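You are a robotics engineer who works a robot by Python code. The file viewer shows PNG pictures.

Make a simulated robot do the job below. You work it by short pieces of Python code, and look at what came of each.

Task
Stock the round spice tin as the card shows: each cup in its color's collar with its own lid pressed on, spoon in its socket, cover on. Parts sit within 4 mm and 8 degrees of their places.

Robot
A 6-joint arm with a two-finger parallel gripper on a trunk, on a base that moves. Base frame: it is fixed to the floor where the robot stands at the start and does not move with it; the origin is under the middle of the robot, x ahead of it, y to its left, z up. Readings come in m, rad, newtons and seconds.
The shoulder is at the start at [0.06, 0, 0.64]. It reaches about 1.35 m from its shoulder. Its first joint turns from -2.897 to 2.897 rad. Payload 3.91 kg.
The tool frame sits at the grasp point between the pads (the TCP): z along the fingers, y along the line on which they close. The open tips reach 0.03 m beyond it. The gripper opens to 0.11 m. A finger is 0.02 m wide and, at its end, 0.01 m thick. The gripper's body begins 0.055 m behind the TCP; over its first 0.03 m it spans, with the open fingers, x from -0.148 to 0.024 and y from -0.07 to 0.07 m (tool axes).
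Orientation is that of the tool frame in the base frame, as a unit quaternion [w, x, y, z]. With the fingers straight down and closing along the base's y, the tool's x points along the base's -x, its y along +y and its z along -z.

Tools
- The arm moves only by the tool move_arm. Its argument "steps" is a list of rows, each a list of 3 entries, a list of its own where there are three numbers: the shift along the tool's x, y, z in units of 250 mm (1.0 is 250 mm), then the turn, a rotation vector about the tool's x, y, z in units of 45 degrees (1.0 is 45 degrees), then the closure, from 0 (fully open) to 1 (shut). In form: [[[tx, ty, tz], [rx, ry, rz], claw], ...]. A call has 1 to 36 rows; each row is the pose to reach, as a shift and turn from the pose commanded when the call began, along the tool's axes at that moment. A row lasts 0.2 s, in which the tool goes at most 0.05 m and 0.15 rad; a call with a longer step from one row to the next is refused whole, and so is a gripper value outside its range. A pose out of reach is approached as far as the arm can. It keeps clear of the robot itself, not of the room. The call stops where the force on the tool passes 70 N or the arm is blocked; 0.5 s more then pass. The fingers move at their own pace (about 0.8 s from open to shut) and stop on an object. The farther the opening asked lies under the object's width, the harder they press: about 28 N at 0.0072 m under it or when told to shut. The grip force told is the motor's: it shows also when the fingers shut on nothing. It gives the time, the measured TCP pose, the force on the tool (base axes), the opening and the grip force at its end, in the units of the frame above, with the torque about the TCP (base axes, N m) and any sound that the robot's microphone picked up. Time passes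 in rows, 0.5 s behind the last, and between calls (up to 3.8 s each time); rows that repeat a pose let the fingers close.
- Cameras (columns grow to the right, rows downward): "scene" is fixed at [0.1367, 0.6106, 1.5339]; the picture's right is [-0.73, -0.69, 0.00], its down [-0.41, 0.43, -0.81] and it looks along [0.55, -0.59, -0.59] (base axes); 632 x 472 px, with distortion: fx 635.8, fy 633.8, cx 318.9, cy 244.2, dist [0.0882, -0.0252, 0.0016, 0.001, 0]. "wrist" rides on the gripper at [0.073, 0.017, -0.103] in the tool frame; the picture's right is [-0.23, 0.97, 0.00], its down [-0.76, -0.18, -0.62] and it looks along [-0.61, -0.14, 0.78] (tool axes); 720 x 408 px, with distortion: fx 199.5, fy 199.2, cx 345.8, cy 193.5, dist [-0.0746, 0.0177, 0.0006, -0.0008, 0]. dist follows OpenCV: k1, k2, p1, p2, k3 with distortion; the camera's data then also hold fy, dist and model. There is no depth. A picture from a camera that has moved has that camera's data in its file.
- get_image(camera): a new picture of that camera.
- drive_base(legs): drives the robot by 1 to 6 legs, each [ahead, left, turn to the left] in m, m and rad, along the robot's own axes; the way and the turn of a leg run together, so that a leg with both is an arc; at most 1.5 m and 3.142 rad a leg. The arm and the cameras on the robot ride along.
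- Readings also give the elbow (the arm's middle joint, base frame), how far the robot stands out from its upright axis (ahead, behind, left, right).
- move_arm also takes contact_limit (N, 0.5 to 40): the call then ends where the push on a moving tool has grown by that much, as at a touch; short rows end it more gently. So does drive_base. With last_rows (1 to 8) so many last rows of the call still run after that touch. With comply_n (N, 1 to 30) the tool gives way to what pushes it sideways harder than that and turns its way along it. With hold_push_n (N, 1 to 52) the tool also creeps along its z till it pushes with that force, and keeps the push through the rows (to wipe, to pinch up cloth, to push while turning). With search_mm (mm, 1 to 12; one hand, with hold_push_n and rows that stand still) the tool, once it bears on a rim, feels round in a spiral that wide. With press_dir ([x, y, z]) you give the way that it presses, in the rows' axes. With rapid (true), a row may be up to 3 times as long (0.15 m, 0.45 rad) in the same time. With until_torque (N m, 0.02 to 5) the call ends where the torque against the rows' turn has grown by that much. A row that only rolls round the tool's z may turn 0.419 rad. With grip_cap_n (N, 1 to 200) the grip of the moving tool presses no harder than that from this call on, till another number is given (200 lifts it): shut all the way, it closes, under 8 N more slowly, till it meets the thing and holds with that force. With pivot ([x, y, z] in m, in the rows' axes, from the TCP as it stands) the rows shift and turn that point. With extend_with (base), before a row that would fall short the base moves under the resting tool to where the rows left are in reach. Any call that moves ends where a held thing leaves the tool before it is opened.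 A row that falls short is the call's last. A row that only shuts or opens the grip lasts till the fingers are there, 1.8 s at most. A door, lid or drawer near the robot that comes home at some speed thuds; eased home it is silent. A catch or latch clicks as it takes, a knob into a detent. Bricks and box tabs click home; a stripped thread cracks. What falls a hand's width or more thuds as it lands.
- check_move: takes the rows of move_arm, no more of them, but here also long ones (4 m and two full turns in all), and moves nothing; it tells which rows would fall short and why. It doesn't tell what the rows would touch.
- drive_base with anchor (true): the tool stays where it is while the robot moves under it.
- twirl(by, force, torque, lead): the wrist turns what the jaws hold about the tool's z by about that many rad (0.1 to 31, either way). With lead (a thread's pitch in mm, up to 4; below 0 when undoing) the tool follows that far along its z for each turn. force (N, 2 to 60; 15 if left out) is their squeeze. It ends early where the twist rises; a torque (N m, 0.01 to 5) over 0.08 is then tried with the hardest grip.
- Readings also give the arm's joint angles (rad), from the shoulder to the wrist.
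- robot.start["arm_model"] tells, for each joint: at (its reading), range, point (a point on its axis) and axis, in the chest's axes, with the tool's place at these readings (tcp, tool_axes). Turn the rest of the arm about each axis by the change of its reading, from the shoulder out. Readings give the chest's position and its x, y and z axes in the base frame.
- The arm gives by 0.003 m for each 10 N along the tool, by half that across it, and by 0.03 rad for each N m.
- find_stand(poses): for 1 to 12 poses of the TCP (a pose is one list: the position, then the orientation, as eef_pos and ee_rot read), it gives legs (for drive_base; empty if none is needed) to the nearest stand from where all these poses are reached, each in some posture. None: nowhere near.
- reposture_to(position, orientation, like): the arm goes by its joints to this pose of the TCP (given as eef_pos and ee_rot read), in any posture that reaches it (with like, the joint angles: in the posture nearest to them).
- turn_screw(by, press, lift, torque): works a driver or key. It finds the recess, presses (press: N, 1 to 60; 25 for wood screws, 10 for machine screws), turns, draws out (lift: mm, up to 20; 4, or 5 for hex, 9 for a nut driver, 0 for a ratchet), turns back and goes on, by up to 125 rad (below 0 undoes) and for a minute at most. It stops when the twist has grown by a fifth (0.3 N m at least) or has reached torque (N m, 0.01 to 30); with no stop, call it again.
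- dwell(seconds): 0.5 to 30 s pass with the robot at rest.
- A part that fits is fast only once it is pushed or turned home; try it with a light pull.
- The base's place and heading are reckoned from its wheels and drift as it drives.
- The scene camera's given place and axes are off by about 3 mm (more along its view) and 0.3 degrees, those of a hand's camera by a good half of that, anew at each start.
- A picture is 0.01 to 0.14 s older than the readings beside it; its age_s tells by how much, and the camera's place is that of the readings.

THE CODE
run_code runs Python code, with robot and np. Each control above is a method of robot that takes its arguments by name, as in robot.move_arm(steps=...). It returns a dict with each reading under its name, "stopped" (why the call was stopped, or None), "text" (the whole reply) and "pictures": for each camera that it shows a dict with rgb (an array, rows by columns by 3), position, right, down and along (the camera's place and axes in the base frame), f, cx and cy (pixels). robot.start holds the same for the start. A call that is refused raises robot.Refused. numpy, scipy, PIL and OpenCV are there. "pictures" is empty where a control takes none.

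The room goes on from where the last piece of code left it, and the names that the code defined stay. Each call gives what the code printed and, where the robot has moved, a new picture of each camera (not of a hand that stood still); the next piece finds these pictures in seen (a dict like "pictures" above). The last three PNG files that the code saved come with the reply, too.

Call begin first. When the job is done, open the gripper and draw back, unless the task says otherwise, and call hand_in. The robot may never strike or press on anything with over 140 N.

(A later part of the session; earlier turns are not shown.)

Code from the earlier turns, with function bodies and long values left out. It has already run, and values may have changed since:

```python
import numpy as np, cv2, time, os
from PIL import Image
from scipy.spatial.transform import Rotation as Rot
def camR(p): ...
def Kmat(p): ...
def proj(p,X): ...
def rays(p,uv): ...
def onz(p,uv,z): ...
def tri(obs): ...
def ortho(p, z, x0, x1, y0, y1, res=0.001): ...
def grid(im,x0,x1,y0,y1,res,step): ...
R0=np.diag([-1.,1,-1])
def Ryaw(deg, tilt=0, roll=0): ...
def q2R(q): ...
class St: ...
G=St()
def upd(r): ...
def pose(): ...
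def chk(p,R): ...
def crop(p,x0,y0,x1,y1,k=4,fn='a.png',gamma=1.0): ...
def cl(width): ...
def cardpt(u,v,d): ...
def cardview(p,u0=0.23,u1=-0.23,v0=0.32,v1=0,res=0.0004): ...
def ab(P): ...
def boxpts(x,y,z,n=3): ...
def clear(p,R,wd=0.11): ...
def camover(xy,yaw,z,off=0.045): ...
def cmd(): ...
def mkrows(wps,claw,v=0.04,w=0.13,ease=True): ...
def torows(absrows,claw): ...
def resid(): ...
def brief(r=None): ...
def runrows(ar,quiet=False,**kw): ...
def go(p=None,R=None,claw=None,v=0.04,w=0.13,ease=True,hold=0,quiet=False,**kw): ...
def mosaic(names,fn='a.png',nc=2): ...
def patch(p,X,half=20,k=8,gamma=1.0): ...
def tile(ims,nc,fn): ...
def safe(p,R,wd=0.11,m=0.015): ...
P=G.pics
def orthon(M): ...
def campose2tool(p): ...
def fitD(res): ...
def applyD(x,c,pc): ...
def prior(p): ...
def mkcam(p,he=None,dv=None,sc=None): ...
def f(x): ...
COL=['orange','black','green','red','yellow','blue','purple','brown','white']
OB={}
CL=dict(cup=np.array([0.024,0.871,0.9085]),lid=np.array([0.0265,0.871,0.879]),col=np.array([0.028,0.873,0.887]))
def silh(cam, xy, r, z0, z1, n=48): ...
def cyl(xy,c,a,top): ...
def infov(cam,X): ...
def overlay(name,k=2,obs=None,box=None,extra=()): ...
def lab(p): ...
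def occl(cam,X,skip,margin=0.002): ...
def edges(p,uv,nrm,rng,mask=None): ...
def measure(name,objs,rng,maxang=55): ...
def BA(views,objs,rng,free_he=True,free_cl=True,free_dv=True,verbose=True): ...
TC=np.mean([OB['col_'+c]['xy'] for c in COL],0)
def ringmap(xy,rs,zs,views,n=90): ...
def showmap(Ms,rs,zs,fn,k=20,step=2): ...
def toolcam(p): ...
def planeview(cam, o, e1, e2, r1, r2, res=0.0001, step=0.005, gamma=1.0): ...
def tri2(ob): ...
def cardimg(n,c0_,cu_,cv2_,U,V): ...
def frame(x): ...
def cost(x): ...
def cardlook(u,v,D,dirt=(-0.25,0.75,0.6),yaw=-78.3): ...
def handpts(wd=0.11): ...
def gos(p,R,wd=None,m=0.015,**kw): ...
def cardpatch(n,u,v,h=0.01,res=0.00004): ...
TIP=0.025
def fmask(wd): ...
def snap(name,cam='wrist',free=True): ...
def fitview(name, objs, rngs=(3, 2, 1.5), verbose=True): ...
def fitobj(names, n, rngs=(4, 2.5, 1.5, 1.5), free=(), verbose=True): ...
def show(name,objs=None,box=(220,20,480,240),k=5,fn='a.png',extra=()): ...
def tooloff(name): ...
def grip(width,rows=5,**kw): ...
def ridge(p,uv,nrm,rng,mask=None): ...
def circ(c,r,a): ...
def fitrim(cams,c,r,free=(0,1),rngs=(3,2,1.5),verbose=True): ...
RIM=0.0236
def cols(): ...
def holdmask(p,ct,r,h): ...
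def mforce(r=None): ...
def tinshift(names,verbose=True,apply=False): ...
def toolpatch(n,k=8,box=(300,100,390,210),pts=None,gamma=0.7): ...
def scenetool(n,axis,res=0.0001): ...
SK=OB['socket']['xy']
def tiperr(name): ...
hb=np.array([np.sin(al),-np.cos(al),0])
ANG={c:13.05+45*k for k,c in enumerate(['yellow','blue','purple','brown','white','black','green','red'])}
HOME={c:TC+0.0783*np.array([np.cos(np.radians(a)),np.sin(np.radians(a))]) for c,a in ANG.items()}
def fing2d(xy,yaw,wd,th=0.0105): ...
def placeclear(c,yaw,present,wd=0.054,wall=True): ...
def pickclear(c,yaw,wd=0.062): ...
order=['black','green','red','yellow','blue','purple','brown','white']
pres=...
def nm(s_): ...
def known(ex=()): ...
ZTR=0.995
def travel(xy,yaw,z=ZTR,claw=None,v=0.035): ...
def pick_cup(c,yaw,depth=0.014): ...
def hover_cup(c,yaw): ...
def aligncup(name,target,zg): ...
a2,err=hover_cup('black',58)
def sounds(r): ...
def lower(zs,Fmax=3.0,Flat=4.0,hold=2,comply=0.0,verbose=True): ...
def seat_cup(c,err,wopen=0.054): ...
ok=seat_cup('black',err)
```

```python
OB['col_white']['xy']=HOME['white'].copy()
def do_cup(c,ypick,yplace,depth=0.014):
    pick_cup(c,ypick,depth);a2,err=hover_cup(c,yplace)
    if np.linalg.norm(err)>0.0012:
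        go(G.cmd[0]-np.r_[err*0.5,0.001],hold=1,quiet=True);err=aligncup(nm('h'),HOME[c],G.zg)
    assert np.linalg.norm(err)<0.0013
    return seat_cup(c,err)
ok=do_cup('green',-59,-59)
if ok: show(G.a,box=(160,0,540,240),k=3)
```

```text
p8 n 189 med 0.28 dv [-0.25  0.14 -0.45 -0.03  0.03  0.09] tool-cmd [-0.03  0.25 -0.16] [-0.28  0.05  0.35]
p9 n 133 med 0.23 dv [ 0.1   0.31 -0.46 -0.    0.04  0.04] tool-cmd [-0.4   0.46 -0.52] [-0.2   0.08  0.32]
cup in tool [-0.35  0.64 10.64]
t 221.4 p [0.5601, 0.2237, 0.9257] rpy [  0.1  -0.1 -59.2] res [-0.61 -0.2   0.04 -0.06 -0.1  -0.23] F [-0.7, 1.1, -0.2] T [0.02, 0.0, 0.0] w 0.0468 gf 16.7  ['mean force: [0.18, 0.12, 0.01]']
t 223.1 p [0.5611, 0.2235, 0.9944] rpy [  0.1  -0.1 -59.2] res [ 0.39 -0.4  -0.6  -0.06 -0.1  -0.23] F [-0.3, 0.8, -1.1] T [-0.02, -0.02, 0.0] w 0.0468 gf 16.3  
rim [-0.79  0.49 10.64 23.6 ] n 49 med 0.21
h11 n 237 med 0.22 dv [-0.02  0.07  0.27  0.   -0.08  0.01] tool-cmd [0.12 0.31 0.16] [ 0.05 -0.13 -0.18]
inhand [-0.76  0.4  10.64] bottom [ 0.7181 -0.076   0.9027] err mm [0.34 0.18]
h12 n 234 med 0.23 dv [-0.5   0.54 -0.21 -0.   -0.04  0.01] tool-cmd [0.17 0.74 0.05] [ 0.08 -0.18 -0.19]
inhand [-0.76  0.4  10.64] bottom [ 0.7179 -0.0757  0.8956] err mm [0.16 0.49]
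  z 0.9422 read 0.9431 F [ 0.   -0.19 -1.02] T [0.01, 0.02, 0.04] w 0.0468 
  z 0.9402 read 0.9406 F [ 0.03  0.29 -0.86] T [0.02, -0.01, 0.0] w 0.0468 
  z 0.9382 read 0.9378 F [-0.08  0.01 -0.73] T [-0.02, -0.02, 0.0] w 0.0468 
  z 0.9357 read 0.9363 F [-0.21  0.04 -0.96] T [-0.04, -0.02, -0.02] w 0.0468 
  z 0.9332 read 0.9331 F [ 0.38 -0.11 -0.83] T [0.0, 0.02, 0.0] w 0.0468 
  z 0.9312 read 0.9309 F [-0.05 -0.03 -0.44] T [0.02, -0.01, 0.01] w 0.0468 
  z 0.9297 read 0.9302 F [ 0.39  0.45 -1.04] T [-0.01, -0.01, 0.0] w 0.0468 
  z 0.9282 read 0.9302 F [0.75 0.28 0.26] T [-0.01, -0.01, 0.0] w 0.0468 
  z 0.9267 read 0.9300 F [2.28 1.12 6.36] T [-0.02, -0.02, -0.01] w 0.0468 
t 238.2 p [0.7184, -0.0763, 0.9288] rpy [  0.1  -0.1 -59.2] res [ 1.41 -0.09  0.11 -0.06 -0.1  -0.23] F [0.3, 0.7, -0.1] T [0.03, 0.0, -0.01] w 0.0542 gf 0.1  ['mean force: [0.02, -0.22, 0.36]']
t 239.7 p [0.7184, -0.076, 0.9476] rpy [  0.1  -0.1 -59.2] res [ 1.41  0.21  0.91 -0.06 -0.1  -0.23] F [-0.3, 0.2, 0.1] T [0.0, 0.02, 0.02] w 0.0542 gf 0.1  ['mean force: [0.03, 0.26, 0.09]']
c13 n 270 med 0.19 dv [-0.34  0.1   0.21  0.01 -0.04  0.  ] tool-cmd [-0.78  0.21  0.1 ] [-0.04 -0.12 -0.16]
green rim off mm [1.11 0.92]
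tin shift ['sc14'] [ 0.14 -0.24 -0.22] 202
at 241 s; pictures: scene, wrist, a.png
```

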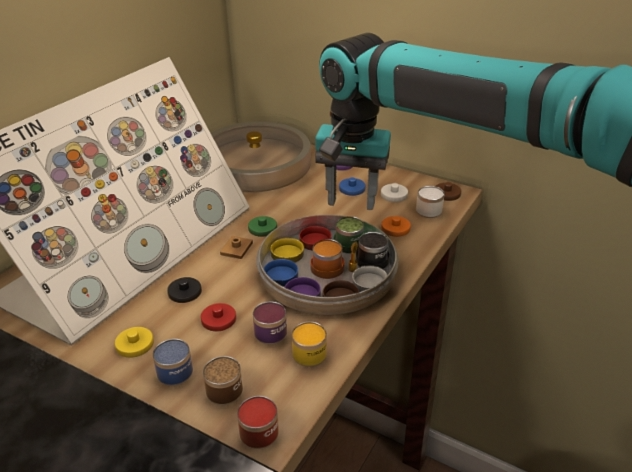

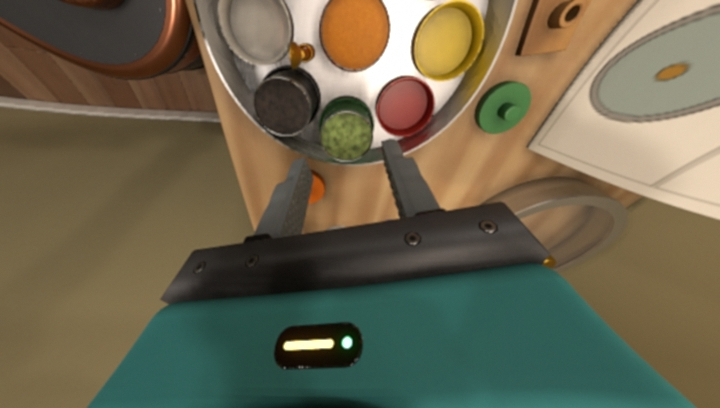

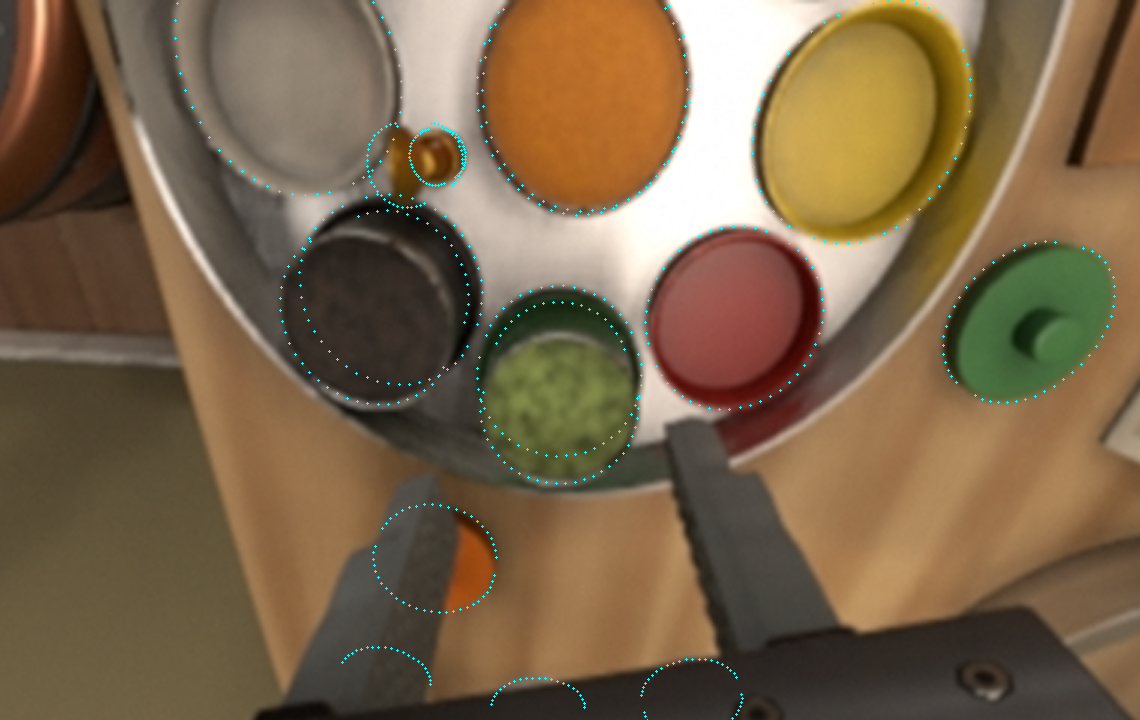

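```python
ok=do_cup('red',-14,-14)
if ok:
    show(G.a,box=(160,0,540,240),k=3,fn='b.png')
    ok=do_cup('yellow',10,31)
if ok: show(G.a,box=(160,0,540,240),k=3)
```

```text
p15 n 73 med 0.15 dv [-0.34  0.03 -0.17  0.01  0.01  0.01] tool-cmd [-0.47  0.2  -0.15] [-0.22 -0.04  0.03]
p16 n 68 med 0.17 dv [-0.14  0.23 -0.37  0.01  0.    0.01] tool-cmd [-0.1   0.7  -0.36] [-0.26 -0.03  0.06]
cup in tool [ 0.26 -0.13 10.79]
t 250.9 p [0.5422, 0.2973, 0.9262] rpy [ -0.2  -0.3 -14. ] res [ 0.22  0.84  0.55 -0.26 -0.2  -0.01] F [0.2, -1.1, 0.7] T [-0.01, 0.01, -0.01] w 0.0477 gf 16.2  ['mean force: [-0.14, -0.13, 0.37]']
t 252.6 p [0.5415, 0.2971, 0.995] rpy [ -0.2  -0.3 -14. ] res [-0.48  0.64  0.   -0.26 -0.2  -0.01] F [0.1, 0.2, -0.6] T [-0.01, 0.0, 0.0] w 0.0477 gf 16.7  
rim [-0.23  0.44 10.79 23.6 ] n 49 med 0.2
h18 n 319 med 0.22 dv [-0.79  0.4   0.02 -0.   -0.03  0.  ] tool-cmd [-1.1   0.36  0.47] [-0.02 -0.18  0.17]
inhand [-0.08  0.25 10.79] bottom [ 0.7658 -0.041   0.903 ] err mm [-0.78  0.3 ]
h19 n 297 med 0.21 dv [-0.56 -0.19 -0.32 -0.04 -0.04  0.02] tool-cmd [-0.69  0.13  0.49] [-0.05 -0.19  0.13]
inhand [-0.1   0.28 10.79] bottom [ 0.7668 -0.0415  0.896 ] err mm [ 0.28 -0.19]
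  z 0.9422 read 0.9415 F [-0.05 -0.29 -0.89] T [0.02, 0.01, -0.01] w 0.0477 
  z 0.9402 read 0.9396 F [-0.35 -0.14 -0.87] T [-0.04, -0.01, 0.01] w 0.0477 
  z 0.9382 read 0.9386 F [ 0.   -0.08 -0.67] T [0.01, -0.04, -0.02] w 0.0477 
  z 0.9357 read 0.9347 F [ 0.14  0.08 -1.21] T [0.04, -0.02, -0.01] w 0.0477 
  z 0.9332 read 0.9334 F [ 0.32 -0.03 -0.32] T [0.01, 0.01, 0.02] w 0.0477 
  z 0.9312 read 0.9325 F [ 0.62 -0.02 -0.66] T [-0.02, 0.01, 0.06] w 0.0477 
  z 0.9297 read 0.9306 F [ 0.17  0.27 -0.9 ] T [0.05, 0.05, 0.01] w 0.0477 
  z 0.9282 read 0.9293 F [ 0.16 -0.63  1.6 ] T [-0.05, 0.01, -0.01] w 0.0477 
  z 0.9267 read 0.9292 F [-0.44 -1.25  5.17] T [-0.11, 0.05, 0.0] w 0.0477 
  z 0.9252 read 0.9292 F [-0.06 -1.62  7.71] T [-0.08, 0.04, 0.0] w 0.0477 
t 269.3 p [0.767, -0.0411, 0.9292] rpy [ -0.    0.1 -13.9] res [-0.27  1.03  1.46  0.01  0.11  0.11] F [-0.2, 1.4, 0.2] T [-0.01, -0.01, -0.03] w 0.0537 gf 0.1  ['mean force: [-0.13, -0.09, -0.22]']
t 271.0 p [0.7682, -0.0421, 0.9471] rpy [ -0.    0.1 -13.9] res [0.93 0.03 1.36 0.01 0.11 0.11] F [-0.1, 0.8, 0.6] T [0.0, -0.02, 0.01] w 0.0537 gf 0.1  ['mean force: [-0.28, -0.06, 0.17]']
c20 n 388 med 0.18 dv [ 0.08  0.21 -0.33  0.01 -0.01  0.01] tool-cmd [ 0.33  0.04 -0.04] [-0.05  0.11  0.1 ]
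red rim off mm [-0.56  0.26]
tin shift ['sc21'] [ 0.28 -0.26 -0.13] 189
p22 n 161 med 0.22 dv [ 0.47 -0.27 -0.16 -0.01 -0.01 -0.02] tool-cmd [ 0.33 -0.05  0.45] [-0.22 -0.02 -0.15]
p23 n 91 med 0.21 dv [-0.54  0.22 -0.15  0.02  0.02  0.02] tool-cmd [-0.42  0.43 -0.48] [-0.18 -0.01 -0.12]
cup in tool [-0.66 -0.17 10.06]
t 280.8 p [0.5871, 0.1586, 0.9245] rpy [-0.2 -0.2  9.9] res [-0.19  0.08 -0.55 -0.21 -0.25 -0.13] F [-0.1, 0.0, 0.5] T [0.0, -0.03, 0.02] w 0.0473 gf 16.7  ['mean force: [-0.02, -0.05, 0.07]']
t 282.5 p [0.5872, 0.1572, 0.9949] rpy [-0.2 -0.2  9.9] res [-0.09 -1.32 -0.1  -0.21 -0.25 -0.13] F [-0.5, -0.8, -0.6] T [0.02, 0.02, 0.02] w 0.0473 gf 16.5  
rim [-1.48  0.39 10.06 23.6 ] n 43 med 0.3
h25 n 334 med 0.21 dv [-0.08 -0.1   0.33  0.   -0.05 -0.04] tool-cmd [0.15 0.07 0.55] [-0.07  0.11 -0.18]
inhand [-1.62  0.58 10.06] bottom [0.7768 0.0181 0.903 ] err mm [0.47 0.25]
h26 n 303 med 0.22 dv [ 0.    0.09  0.16  0.02  0.01 -0.03] tool-cmd [0.81 0.3  0.26] [-0.03  0.14 -0.14]
inhand [-1.5   0.44 10.06] bottom [0.7771 0.0181 0.8958] err mm [0.67 0.29]
  z 0.9415 read 0.9416 F [ 0.01 -0.09 -1.21] T [-0.04, 0.0, -0.02] w 0.0473 
  z 0.9395 read 0.9390 F [-0.28 -0.28 -0.81] T [0.0, 0.01, 0.01] w 0.0473 
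  z 0.9375 read 0.9373 F [-0.18  0.02 -0.95] T [0.03, -0.01, 0.04] w 0.0473 
  z 0.9350 read 0.9370 F [ 0.94 -0.08  0.42] T [-0.02, -0.07, 0.0] w 0.0473 
  z 0.9325 read 0.9341 F [2.2  0.34 0.18] T [0.05, -0.15, -0.02] w 0.0473 
  z 0.9305 read 0.9319 F [ 0.31  0.78 -0.94] T [0.07, 0.0, -0.01] w 0.0473 
  z 0.9290 read 0.9293 F [ 0.92  0.83 -0.53] T [0.07, 0.03, -0.03] w 0.0473 
  z 0.9275 read 0.9289 F [ 1.22  0.8  -0.59] T [0.05, -0.05, -0.02] w 0.0473 
  z 0.9260 read 0.9287 F [1.67 0.25 2.52] T [-0.05, -0.1, 0.04] w 0.0473 
  z 0.9245 read 0.9287 F [2.8  0.21 5.23] T [-0.05, -0.07, 0.0] w 0.0473 
NO FLOOR
at 295 s; pictures: scene, wrist, b.png
```

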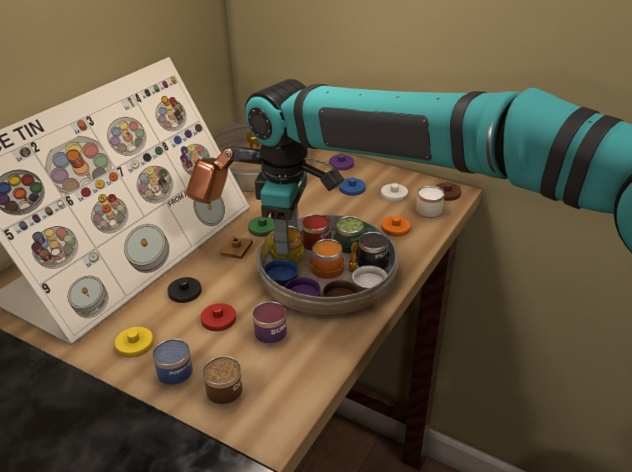

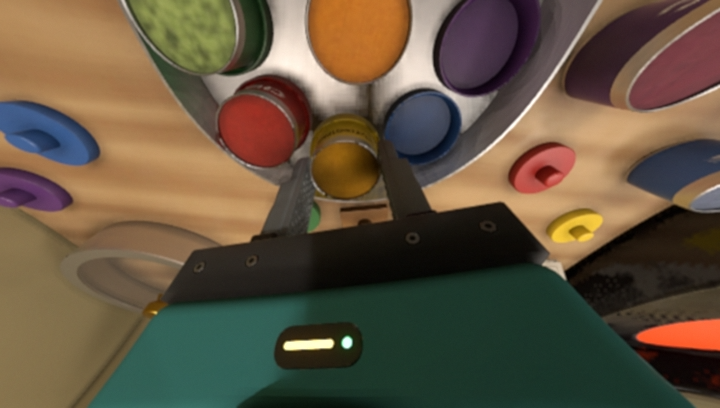

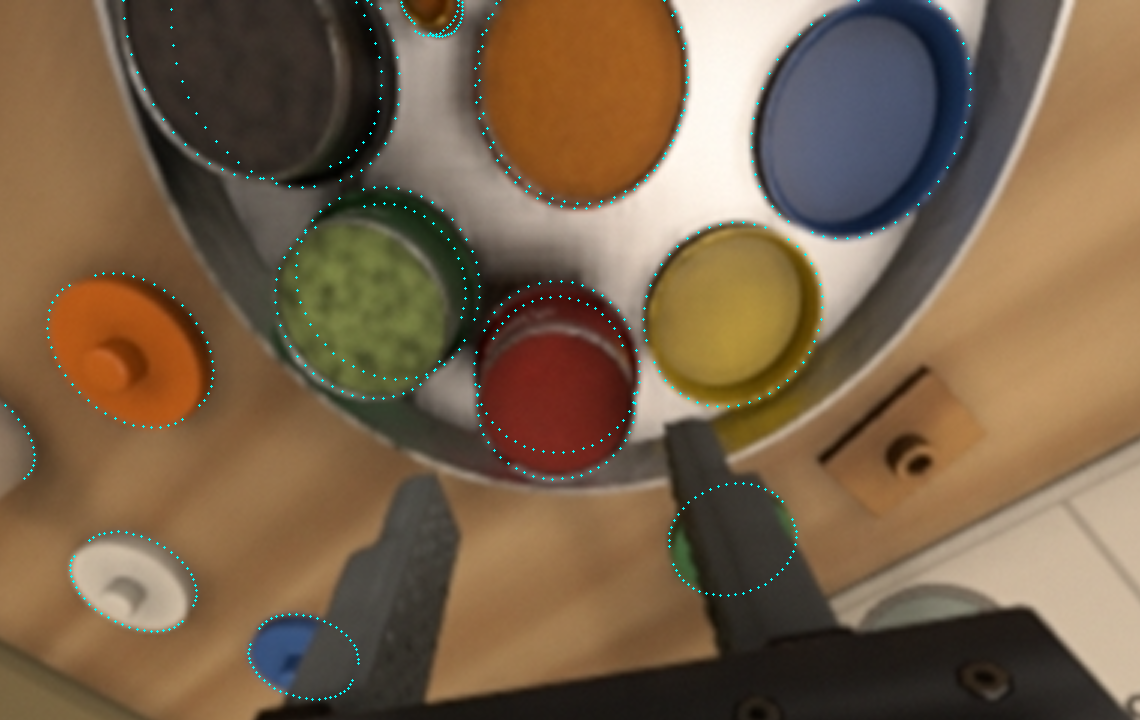

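```python
def release_cup(c,z,F,wopen=0.054):
    G.dxy=np.zeros(2);go(np.r_[G.cmd[0][:2],z+(F[2]-1.5)/2400],hold=1,quiet=True)
    grip(wopen,4)
    go(G.cmd[0]+[0,0,0.018],v=0.006,hold=2)
    go(np.r_[G.cmd[0][:2],0.985],v=0.015,hold=1,quiet=True)
    OB['cup_'+c]=dict(xy=HOME[c].copy(),cls='cup',c=CL['cup']+[0,0.004,0.004]);G.gone.append(c)
    a=nm('c');snap(a);fitview(a,known(['cup_'+c]));x=fitrim([mkcam(P[a])],np.r_[HOME[c],0.9185],RIM,(0,1),verbose=False);print(c,'rim off mm',((x[:2]-HOME[c])*1000).round(2))
    b=nm('sc');snap(b,'scene');tinshift([b]);G.a=a
    return True
def seat_cup(c,err,wopen=0.054):
    zs=G.zpick+0.004
    G.dxy=-err*0.3 if np.linalg.norm(err)>0.0006 else np.zeros(2)
    z,F=lower(zs+np.array([0.0125,0.0105,0.0085,0.006,0.0035,0.0015]),3,5,comply=0.1)
    if z is not None: print('EARLY CONTACT');return False
    z,F=lower(zs+np.array([0,-0.0015,-0.003,-0.0045,-0.006]),6,6,comply=0.1)
    if z is None: print('NO FLOOR');return False
    return release_cup(c,z,F,wopen)
def aligncup(name,target,zg):
    p=snap(name);lab(p);x=fitrim([toolcam(p)],[0,0.0004,zg],RIM,(0,1),verbose=False)
    p['mask']=holdmask(p,x[:3],0.024,0.04);fitview(name,known());xr=x[0]+0.0005
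    ct=np.array([(xr+G.ct[0])/2 if abs(xr-G.ct[0])<0.001 else xr,0.0004,zg])
    t,R=mkcam(p)['tool'];W=t+R@(ct+[0,0,0.04]);err=W[:2]-target
    print('inhand',(x[:3]*1000).round(2),'bottom',W,'err mm',(err*1000).round(2));return err
G.dxy=np.array([0.0003,0])
z,F=lower([0.9235,0.9225],6.5,6)
release_cup('yellow',G.cmd[0][2],F);show(G.a,box=(160,0,540,240),k=3)
```

```text
z 0.9235 read 0.9286 F [-1.88  0.39  7.4 ] T [0.02, 0.05, -0.02] w 0.0473 
t 297.8 p [0.7757, 0.0176, 0.9275] rpy [-0.   0.3 31. ] res [-0.64  0.54  1.54 -0.17  0.19 -0.04] F [0.1, 0.7, 0.0] T [-0.02, 0.01, -0.03] w 0.0543 gf 0.0  ['mean force: [0.21, 0.12, 0.3]']
t 299.3 p [0.7762, 0.0172, 0.9444] rpy [-0.   0.3 31. ] res [-0.14  0.14  0.44 -0.17  0.19 -0.04] F [-0.3, 0.5, -0.2] T [0.01, 0.0, 0.02] w 0.0543 gf 0.1  ['mean force: [-0.06, -0.31, 0.05]']
c27 n 455 med 0.18 dv [ 0.3  -0.43 -0.13 -0.03 -0.07 -0.07] tool-cmd [ 0.44 -0.54  0.02] [-0.11  0.01 -0.2 ]
yellow rim off mm [-0.02  1.56]
tin shift ['sc28'] [ 0.04 -0.16 -0.03] 170
at 301 s; pictures: scene, wrist, a.png
```

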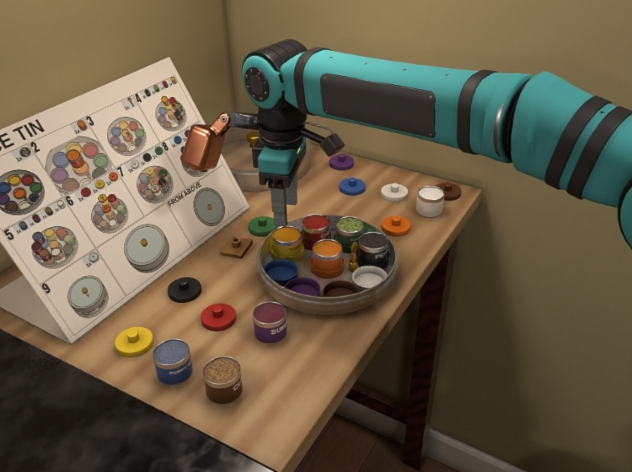

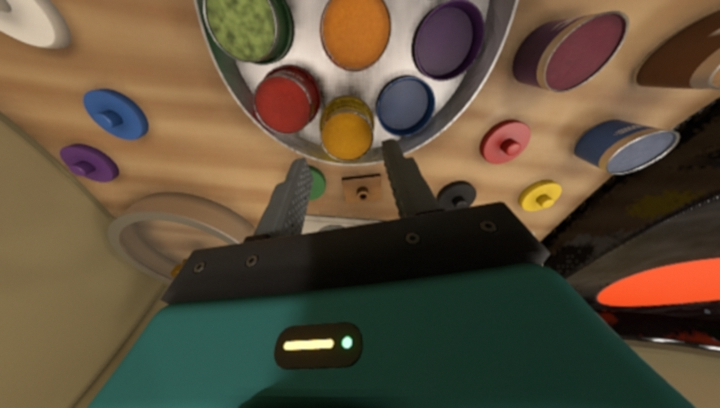

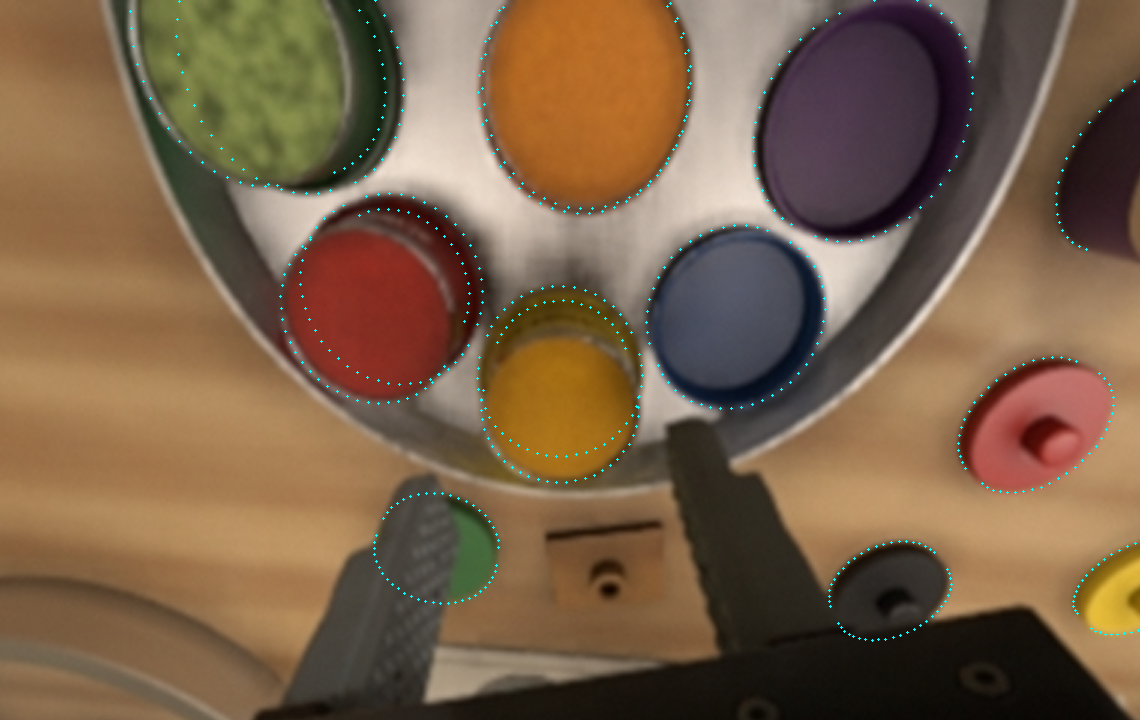

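```python
ok=do_cup('blue',-10,76)
if ok:
    show(G.a,box=(160,0,540,240),k=3,fn='b.png')
    ok=do_cup('purple',-59,-59)
if ok: show(G.a,box=(160,0,540,240),k=3)
```

```text
p29 n 161 med 0.2 dv [-0.07 -0.16 -0.53  0.02 -0.03  0.02] tool-cmd [ 0.3   0.08 -0.14] [-0.06 -0.03 -0.16]
p30 n 131 med 0.29 dv [-0.08 -0.37 -0.33 -0.01 -0.03  0.02] tool-cmd [ 0.77 -0.17 -0.27] [-0.11 -0.09 -0.1 ]
cup in tool [ 0.53  0.58 10.87]
t 309.4 p [0.7015, 0.3086, 0.9252] rpy [ -0.3  -0.  -10.1] res [ 2.28  0.79 -0.44 -0.34  0.03 -0.1 ] F [-0.4, -0.3, -0.3] T [0.0, 0.02, 0.01] w 0.0474 gf 16.2  ['mean force: [0.22, -0.08, 0.01]']
t 311.0 p [0.7007, 0.308, 0.9962] rpy [ -0.3  -0.  -10.1] res [ 1.48  0.19  1.2  -0.34  0.03 -0.1 ] F [0.4, -0.4, -0.8] T [0.01, 0.0, -0.01] w 0.0474 gf 16.4  
rim [-0.14  0.8  10.87 23.6 ] n 41 med 0.15
h32 n 260 med 0.21 dv [ 0.6  -0.56 -0.1  -0.03  0.01  0.  ] tool-cmd [ 0.33 -0.6   0.19] [-0.04 -0.07 -0.16]
inhand [-0.51  0.23 10.87] bottom [0.742  0.0662 0.9027] err mm [ 0.46 -0.38]
h33 n 251 med 0.19 dv [ 0.11 -0.25  0.7  -0.04 -0.    0.03] tool-cmd [-0.03 -0.44  0.94] [-0.08  0.04 -0.18]
inhand [-0.49  0.02 10.87] bottom [0.7412 0.0666 0.8964] err mm [-0.36  0.05]
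  z 0.9421 read 0.9428 F [ 0.09 -0.07 -1.  ] T [0.03, 0.04, 0.02] w 0.0474 
  z 0.9401 read 0.9410 F [ 0.14 -0.12 -0.74] T [0.03, -0.04, -0.03] w 0.0474 
  z 0.9381 read 0.9393 F [ 0.38 -0.01 -0.61] T [0.02, -0.02, -0.01] w 0.0474 
  z 0.9356 read 0.9368 F [-0.32 -0.24 -0.57] T [-0.01, -0.01, 0.01] w 0.0474 
  z 0.9331 read 0.9350 F [ 0.58  0.53 -0.45] T [0.02, 0.0, -0.02] w 0.0474 
  z 0.9311 read 0.9323 F [ 0.05  1.7  -0.16] T [0.0, 0.01, -0.01] w 0.0474 
  z 0.9296 read 0.9312 F [-2.13  0.73 -0.29] T [0.04, 0.09, -0.01] w 0.0474 
  z 0.9281 read 0.9294 F [ 0.15 -0.4  -0.66] T [-0.01, 0.0, 0.03] w 0.0474 
  z 0.9266 read 0.9294 F [1.64 2.24 2.84] T [0.04, -0.06, 0.03] w 0.0474 
  z 0.9251 read 0.9294 F [0.27 2.31 7.48] T [0.04, 0.04, 0.0] w 0.0474 
t 326.6 p [0.7429, 0.0694, 0.929] rpy [ 0.1 -0.1 75.8] res [ 1.26  1.66  1.37  0.09  0.07 -0.22] F [-0.3, 0.0, 0.3] T [0.01, 0.01, 0.04] w 0.0542 gf 0.1  ['mean force: [0.13, 0.19, -0.31]']
t 328.1 p [0.742, 0.068, 0.9459] rpy [ 0.1 -0.1 75.8] res [ 0.36  0.26  0.27  0.09  0.07 -0.22] F [0.1, -0.4, -0.1] T [0.0, 0.02, 0.0] w 0.0542 gf 0.0  ['mean force: [-0.22, -0.33, 0.32]']
c34 n 330 med 0.17 dv [ 0.2  -0.01  0.52 -0.04 -0.02 -0.  ] tool-cmd [ 0.33 -0.12  1.15] [ 0.05 -0.01 -0.19]
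blue rim off mm [-0.19  1.04]
tin shift ['sc35'] [ 0.04 -0.09 -0.03] 140
p36 n 160 med 0.14 dv [ 0.14  1.33  0.05  0.02 -0.02  0.09] tool-cmd [ 0.27  2.38 -0.13] [-0.19 -0.09  0.28]
p37 n 140 med 0.13 dv [-0.25  0.8  -0.02  0.    0.01  0.1 ] tool-cmd [0.02 1.08 0.74] [-0.22 -0.08  0.2 ]
cup in tool [ 1.03  1.3  11.87]
t 340.3 p [0.6594, 0.1649, 0.9288] rpy [  0.1  -0.1 -58.8] res [ 0.44  0.18  3.17 -0.06 -0.1   0.18] F [-1.0, 0.5, 1.4] T [0.0, 0.03, -0.05] w 0.0473 gf 16.0  ['mean force: [-0.12, 0.24, 0.75]']
t 341.9 p [0.6584, 0.166, 0.9957] rpy [  0.2  -0.1 -58.8] res [-0.56  1.28  0.7  -0.01 -0.26  0.18] F [0.6, 0.5, 0.4] T [0.0, 0.0, -0.04] w 0.0473 gf 16.4  
rim [ 0.43  0.57 11.87 23.6 ] n 45 med 0.36
h39 n 118 med 0.18 dv [-0.39  0.29  0.16  0.05 -0.04  0.05] tool-cmd [-0.34  0.64  0.31] [ 0.06 -0.24  0.23]
inhand [ 0.41  0.6  11.87] bottom [0.6823 0.077  0.9028] err mm [-0.09  0.64]
h40 n 112 med 0.19 dv [-0.83 -0.03 -0.15  0.02 -0.01  0.05] tool-cmd [-0.6  -0.27  0.54] [ 0.05 -0.26  0.22]
inhand [ 0.4   0.56 11.87] bottom [0.6822 0.0756 0.896 ] err mm [-0.26 -0.79]
  z 0.9421 read 0.9433 F [ 0.27 -0.16 -0.77] T [0.02, 0.0, 0.01] w 0.0473 
  z 0.9401 read 0.9409 F [-0.19 -0.39 -0.75] T [-0.01, -0.02, -0.03] w 0.0473 
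  z 0.9381 read 0.9384 F [ 0.11 -0.25 -0.98] T [-0.03, 0.01, -0.02] w 0.0473 
  z 0.9356 read 0.9373 F [ 0.19 -0.41 -0.22] T [0.01, -0.01, 0.01] w 0.0473 
  z 0.9331 read 0.9341 F [-0.31  0.3  -0.42] T [-0.01, -0.01, 0.04] w 0.0473 
  z 0.9311 read 0.9328 F [ 0.47  0.16 -0.97] T [-0.01, 0.02, 0.02] w 0.0471 
  z 0.9296 read 0.9309 F [-0.61  0.39 -0.19] T [0.0, 0.01, -0.03] w 0.0471 
  z 0.9281 read 0.9308 F [-0.39  1.02  3.28] T [0.01, 0.06, -0.06] w 0.0471 
  z 0.9266 read 0.9308 F [-0.35  2.09  5.41] T [-0.02, 0.07, 0.0] w 0.0471 
  z 0.9251 read 0.9305 F [-0.78 -1.05  9.72] T [-0.04, 0.02, -0.04] w 0.0471 
t 354.2 p [0.6826, 0.0761, 0.9301] rpy [  0.1  -0.1 -58.8] res [-0.12  0.86  1.55 -0.06 -0.1   0.18] F [0.0, -0.1, -0.2] T [0.01, 0.02, 0.02] w 0.054 gf 0.1  ['mean force: [-0.38, 0.01, 0.19]']
t 355.7 p [0.6829, 0.0761, 0.948] rpy [  0.1  -0.1 -58.8] res [ 0.18  0.86  1.45 -0.06 -0.1   0.18] F [0.3, 0.2, -0.5] T [0.01, 0.02, 0.03] w 0.054 gf 0.0  ['mean force: [0.28, -0.02, 0.39]']
c41 n 231 med 0.18 dv [-0.2   0.28  0.02  0.01 -0.03  0.09] tool-cmd [-0.    0.62  0.43] [-0.   -0.14  0.22]
purple rim off mm [-0.05  0.05]
tin shift ['sc42'] [ 0.25 -0.38  0.14] 118
at 357 s; pictures: scene, wrist, b.png, a.png
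```

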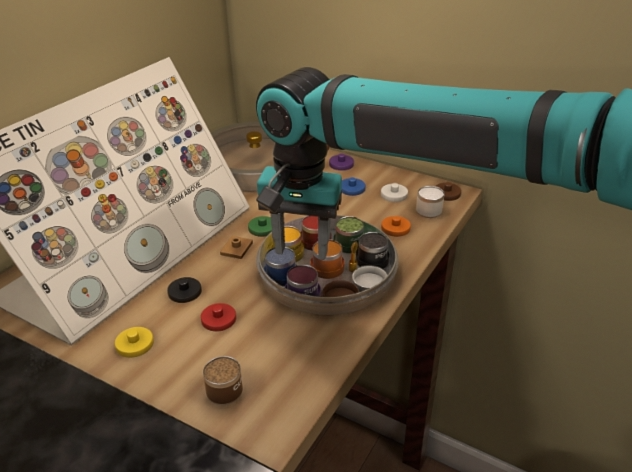

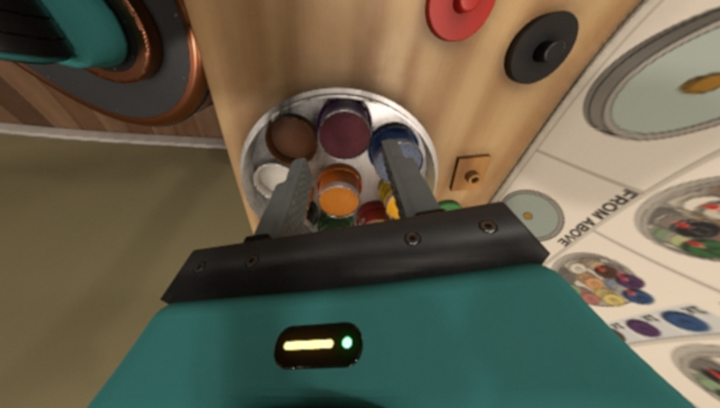

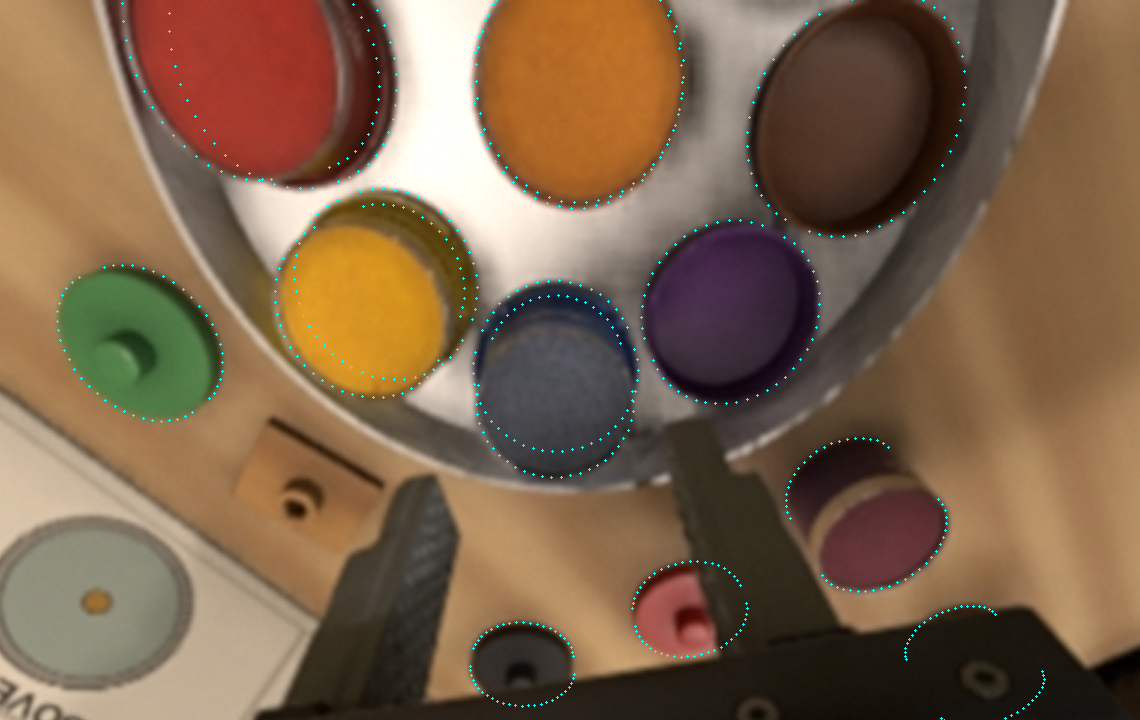

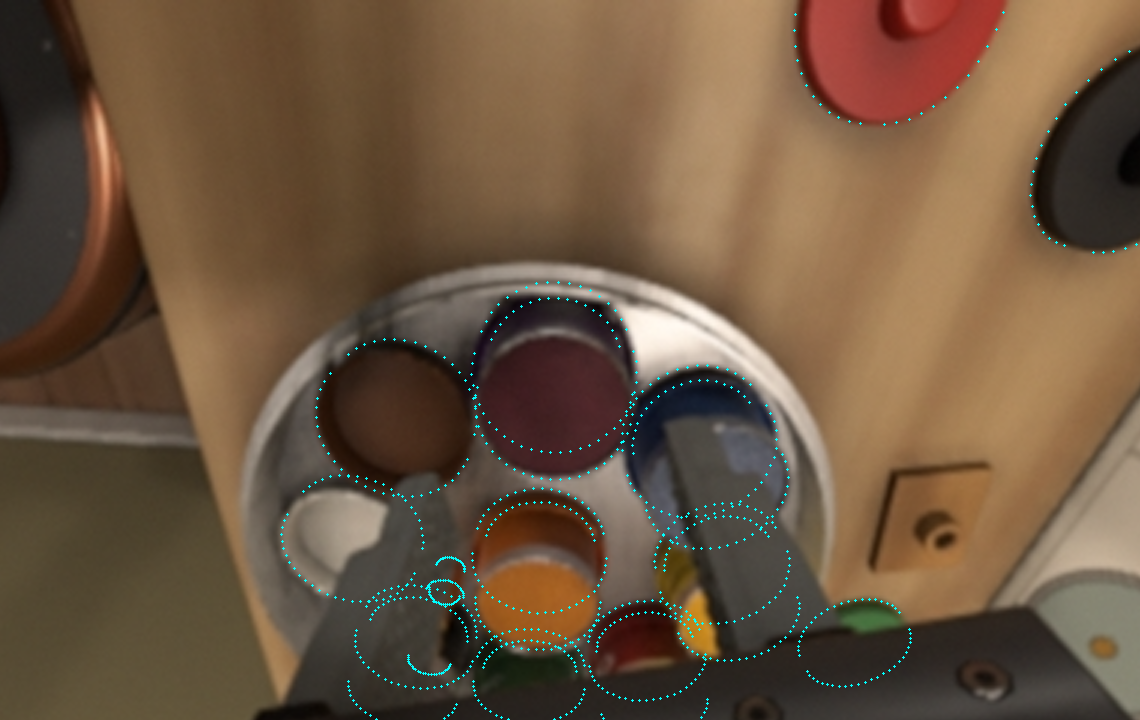

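```python
ok=do_cup('brown',-14,-14)
if ok: show(G.a,box=(160,0,540,240),k=3)
for y in [-57,20,40,60,90,123]: print(y,clear(np.r_[OB['cup_white']['xy'],0.932],Ryaw(y),0.062))
```

```text
p43 n 48 med 0.32 dv [ 0.11 -0.1  -0.09 -0.01 -0.02  0.01] tool-cmd [ 0.53 -0.32 -0.25] [-0.24 -0.09 -0.03]
p44 n 39 med 0.29 dv [-0.66 -0.16 -0.78 -0.    0.01 -0.  ] tool-cmd [-0.63 -0.19 -1.13] [-0.27 -0.16  0.03]
cup in tool [-1.13  0.6  10.12]
t 365.2 p [0.6237, 0.2833, 0.9242] rpy [  0.   -0.3 -14. ] res [-0.63 -0.3  -1.55 -0.04 -0.34 -0.01] F [0.2, 1.1, 1.3] T [-0.01, -0.01, -0.04] w 0.0477 gf 16.7  ['mean force: [0.17, -0.15, 0.23]']
t 367.0 p [0.624, 0.2844, 0.9944] rpy [  0.   -0.3 -14. ] res [-0.33  0.8  -0.6  -0.04 -0.34 -0.01] F [0.8, 0.3, 0.2] T [-0.01, -0.02, -0.01] w 0.0477 gf 16.6  
rim [-1.16  0.82 10.12 23.6 ] n 39 med 0.16
h46 n 96 med 0.16 dv [-0.07 -0.13 -0.12  0.02 -0.01  0.01] tool-cmd [ 0.05 -0.34 -0.16] [ 0.02 -0.16 -0.01]
inhand [-0.85  0.47 10.12] bottom [0.6335 0.0413 0.9023] err mm [-0.18 -0.22]
h47 n 94 med 0.16 dv [-0.26 -0.37 -0.03  0.   -0.    0.01] tool-cmd [-0.7  -0.44  0.52] [ 0.   -0.2  -0.02]
inhand [-0.77  0.4  10.12] bottom [0.6329 0.0414 0.896 ] err mm [-0.8  -0.16]
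  z 0.9423 read 0.9421 F [-0.07 -0.16 -1.27] T [-0.03, 0.03, 0.01] w 0.0477 
  z 0.9403 read 0.9403 F [-0.23  0.04 -1.09] T [0.04, 0.05, -0.01] w 0.0477 
  z 0.9383 read 0.9386 F [-0.25  0.07 -1.15] T [-0.04, -0.01, -0.01] w 0.0477 
  z 0.9358 read 0.9369 F [-0.23  0.29 -0.61] T [-0.01, 0.01, 0.0] w 0.0477 
  z 0.9333 read 0.9336 F [-0.98 -0.45 -0.89] T [-0.02, 0.0, 0.0] w 0.0477 
  z 0.9313 read 0.9312 F [-0.14  0.08 -0.87] T [-0.01, 0.0, 0.01] w 0.0477 
  z 0.9298 read 0.9310 F [-0.26  0.27 -0.81] T [0.01, 0.0, 0.01] w 0.0477 
  z 0.9283 read 0.9304 F [-0.01  0.47  0.81] T [0.01, 0.04, 0.01] w 0.0477 
  z 0.9268 read 0.9303 F [-3.48  0.35  4.87] T [-0.08, 0.12, -0.02] w 0.0477 
  z 0.9253 read 0.9302 F [1.43 0.16 9.2 ] T [0.01, 0.02, -0.01] w 0.0477 
t 381.6 p [0.6321, 0.0418, 0.929] rpy [ -0.1  -0.2 -14. ] res [-0.41  0.1   0.54 -0.14 -0.21 -0.01] F [-0.8, -0.6, -0.2] T [0.02, 0.02, -0.01] w 0.0537 gf 0.1  ['mean force: [0.13, -0.13, 0.31]']
t 383.2 p [0.6327, 0.0435, 0.9459] rpy [ -0.1  -0.2 -14. ] res [ 0.19  1.8  -0.56 -0.14 -0.21 -0.01] F [0.9, -0.1, -0.7] T [-0.01, -0.02, -0.02] w 0.0537 gf 0.0  ['mean force: [0.57, 0.0, 0.57]']
c48 n 250 med 0.13 dv [ 0.29  0.14  0.63  0.02 -0.04  0.03] tool-cmd [0.45 0.56 0.71] [-0.07 -0.26  0.03]
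brown rim off mm [-0.26  0.25]
tin shift ['sc49'] [ 0.33 -0.8   0.23] 74
-57 {'fing': (0.273, 0.098, 0.03), 'body': (0.282, 0.073, 0.11), 'copper': (0.33, -0.046, 0.115), 'cam': (0.321, 0.173, 0.145), 'wrist': (0.343, 0.05, 0.185)}
20 {'fing': (0.29, 0.078, 0.03), 'body': (0.308, 0.049, 0.11), 'copper': (0.199, 0.09, 0.115), 'cam': (0.399, 0.103, 0.145), 'wrist': (0.346, 0.045, 0.185)}
40 {'fing': (0.304, 0.08, 0.03), 'body': (0.326, 0.049, 0.11), 'copper': (0.203, 0.118, 0.115), 'cam': (0.413, 0.069, 0.145), 'wrist': (0.342, 0.047, 0.185)}
60 {'fing': (0.299, 0.087, 0.03), 'body': (0.313, 0.057, 0.11), 'copper': (0.199, 0.147, 0.115), 'cam': (0.411, 0.042, 0.145), 'wrist': (0.345, 0.044, 0.185)}
90 {'fing': (0.281, 0.106, 0.03), 'body': (0.287, 0.085, 0.11), 'copper': (0.243, 0.184, 0.115), 'cam': (0.397, 0.02, 0.145), 'wrist': (0.34, 0.046, 0.185)}
123 {'fing': (0.273, 0.098, 0.03), 'body': (0.282, 0.073, 0.11), 'copper': (0.307, 0.173, 0.115), 'cam': (0.372, 0.01, 0.145), 'wrist': (0.343, 0.05, 0.185)}
at 385 s; pictures: scene, wrist, a.png
```

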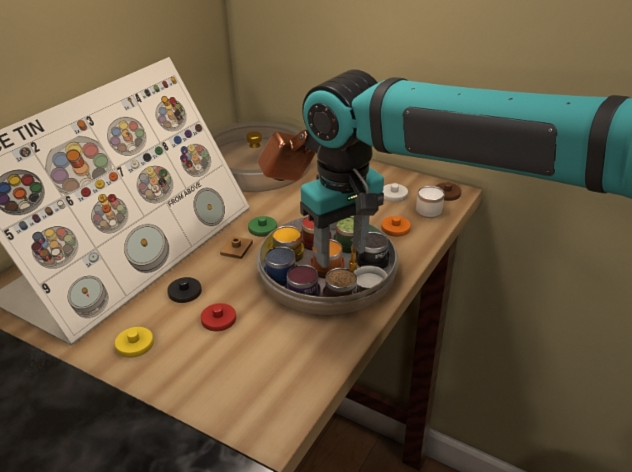

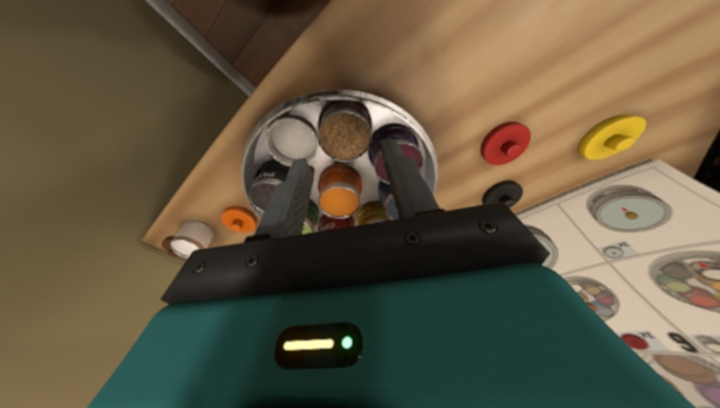

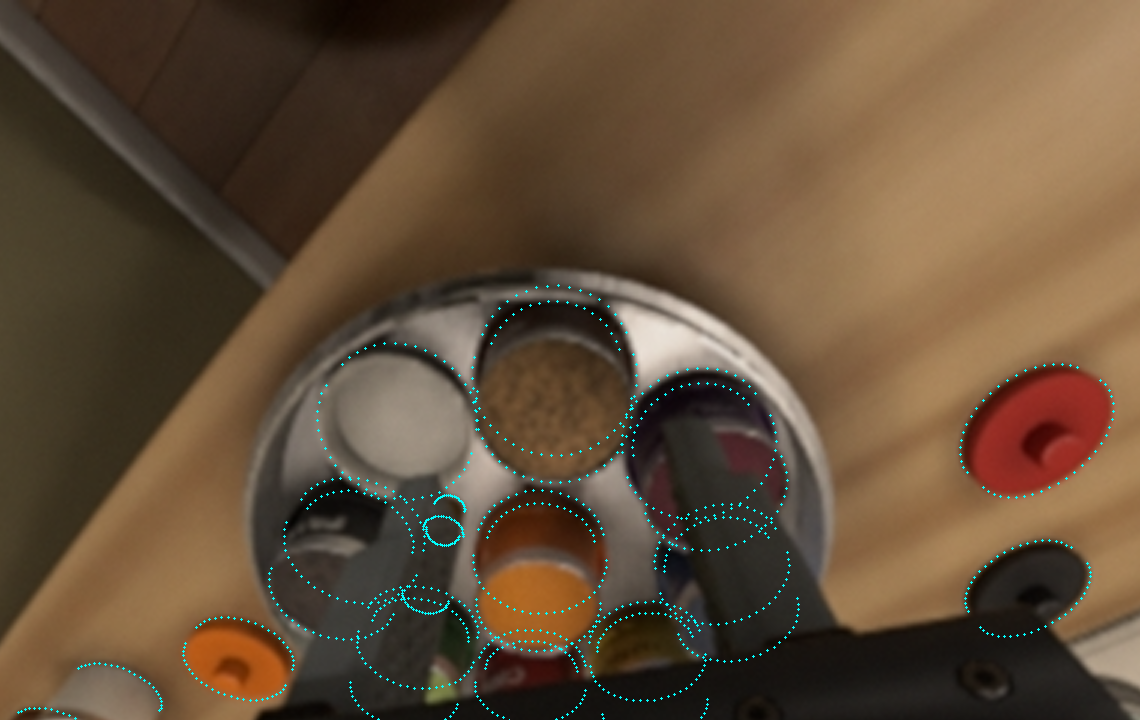

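```python
a=pick_cup('white',40,0.0075)
p=P[a];pts=np.vstack([circ([G.ct[0],0.0004,G.zg],0.0238,np.arange(36)*np.pi/18),circ([G.ct[0],0.0004,G.zg+0.04],0.0238,np.arange(36)*np.pi/18)])
Image.fromarray(toolpatch(a,7,(285,90,405,210),pts,0.9)).save('a.png')
```

```text
p50 n 105 med 0.13 dv [-0.36  0.54  0.05  0.01  0.02  0.  ] tool-cmd [-0.38  0.58  0.28] [ 0.06 -0.    0.09]
p51 n 107 med 0.12 dv [-0.3   0.48  0.36  0.    0.01  0.01] tool-cmd [-0.19  0.72  0.47] [0.03 0.02 0.13]
cup in tool [ 0.24  0.41 17.68]
t 393.6 p [0.6815, -0.2599, 0.9319] rpy [-0.2 -0.2 40.1] res [ 1.27  0.65  0.18 -0.03 -0.25  0.13] F [-0.8, 0.7, 0.0] T [0.0, 0.02, 0.01] w 0.0464 gf 13.6  ['mean force: [0.03, -0.12, 0.19]']
t 395.3 p [0.6791, -0.2606, 0.9951] rpy [-0.2 -0.2 40.1] res [-1.13 -0.05  0.1  -0.03 -0.25  0.13] F [-0.2, -0.4, -0.8] T [-0.03, -0.01, -0.01] w 0.0464 gf 13.7  
rim [ 3.15  0.08 17.68 23.6 ] n 38 med 0.25
at 395 s; pictures: scene, wrist, a.png
```

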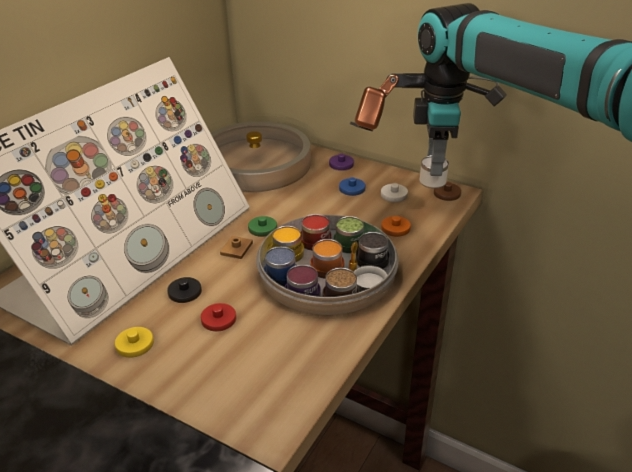

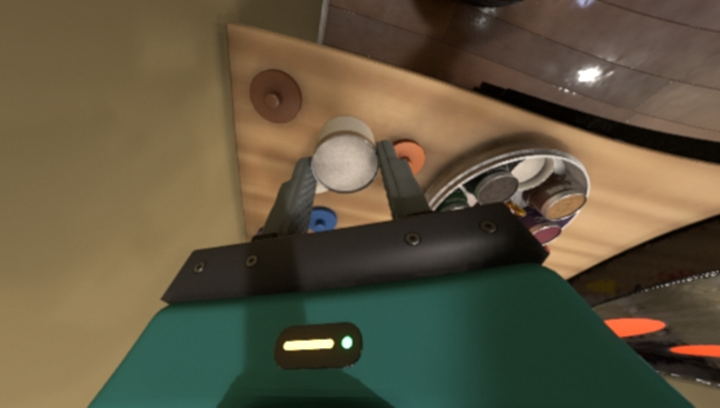

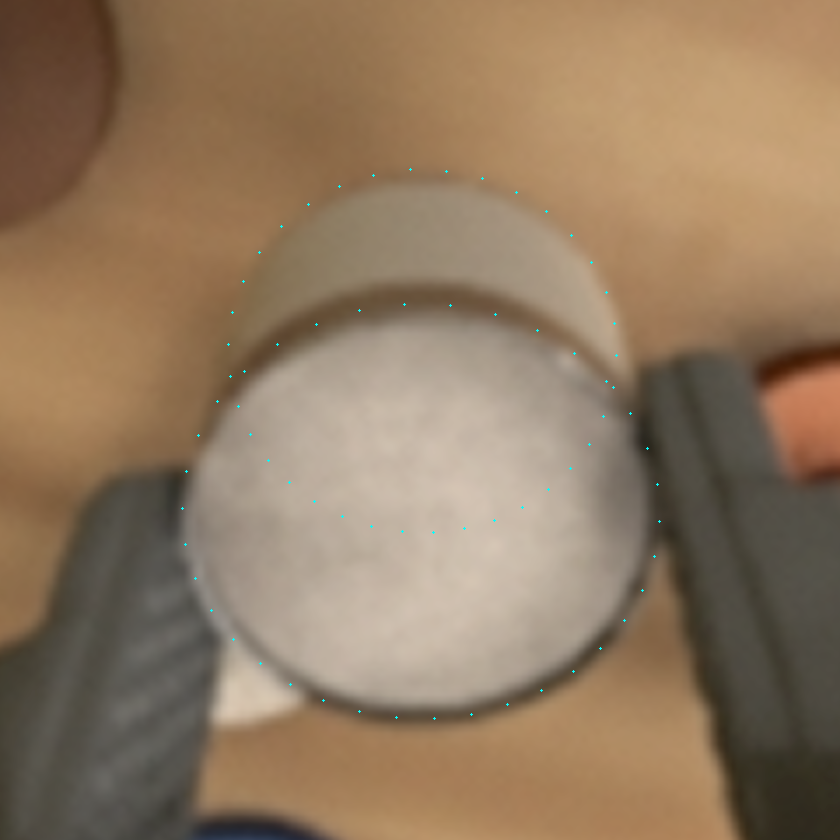

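```python
def aligncup2(name,target,ct):
    p=snap(name);p['mask']=holdmask(p,ct,0.024,0.04);fitview(name,known())
    t,R=mkcam(p)['tool'];W=t+R@(ct+[0,0,0.04]);err=W[:2]-target
    print('bottom',W,'err mm',(err*1000).round(2));return err
ct=np.array([G.ct[0],0.0004,G.zg]);R=Ryaw(-57);xy=HOME['white']
travel([0.65,-0.10],10,v=0.025);travel(xy,-57,v=0.025)
go(np.r_[xy,0.8985+0.04+G.zg+0.004]-R@np.r_[ct[:2],0],R,v=0.012,hold=1)
err=aligncup2('w_h1',xy,ct)
tile([toolpatch(n,6,(290,100,400,200),pts,0.9) for n in ['p51','w_h1']],2,'a.png')
show('w_h1',box=(160,0,540,240),k=3,fn='b.png')
```

```text
t 402.8 p [0.6229, -0.0178, 0.9614] rpy [ -0.2   0.1 -57.1] res [-0.72  0.18  1.22  0.01  0.26 -0.07] F [-1.4, 0.1, -0.5] T [-0.01, 0.01, 0.04] w 0.0464 gf 14.1  
w_h1 n 226 med 0.24 dv [-0.63  0.33 -0.   -0.03 -0.    0.06] tool-cmd [-0.95  0.44  0.39] [-0.06  0.18  0.04]
bottom [ 0.6227 -0.0172  0.9029] err mm [-1.13  0.37]
at 403 s; pictures: scene, wrist, a.png, b.png
```

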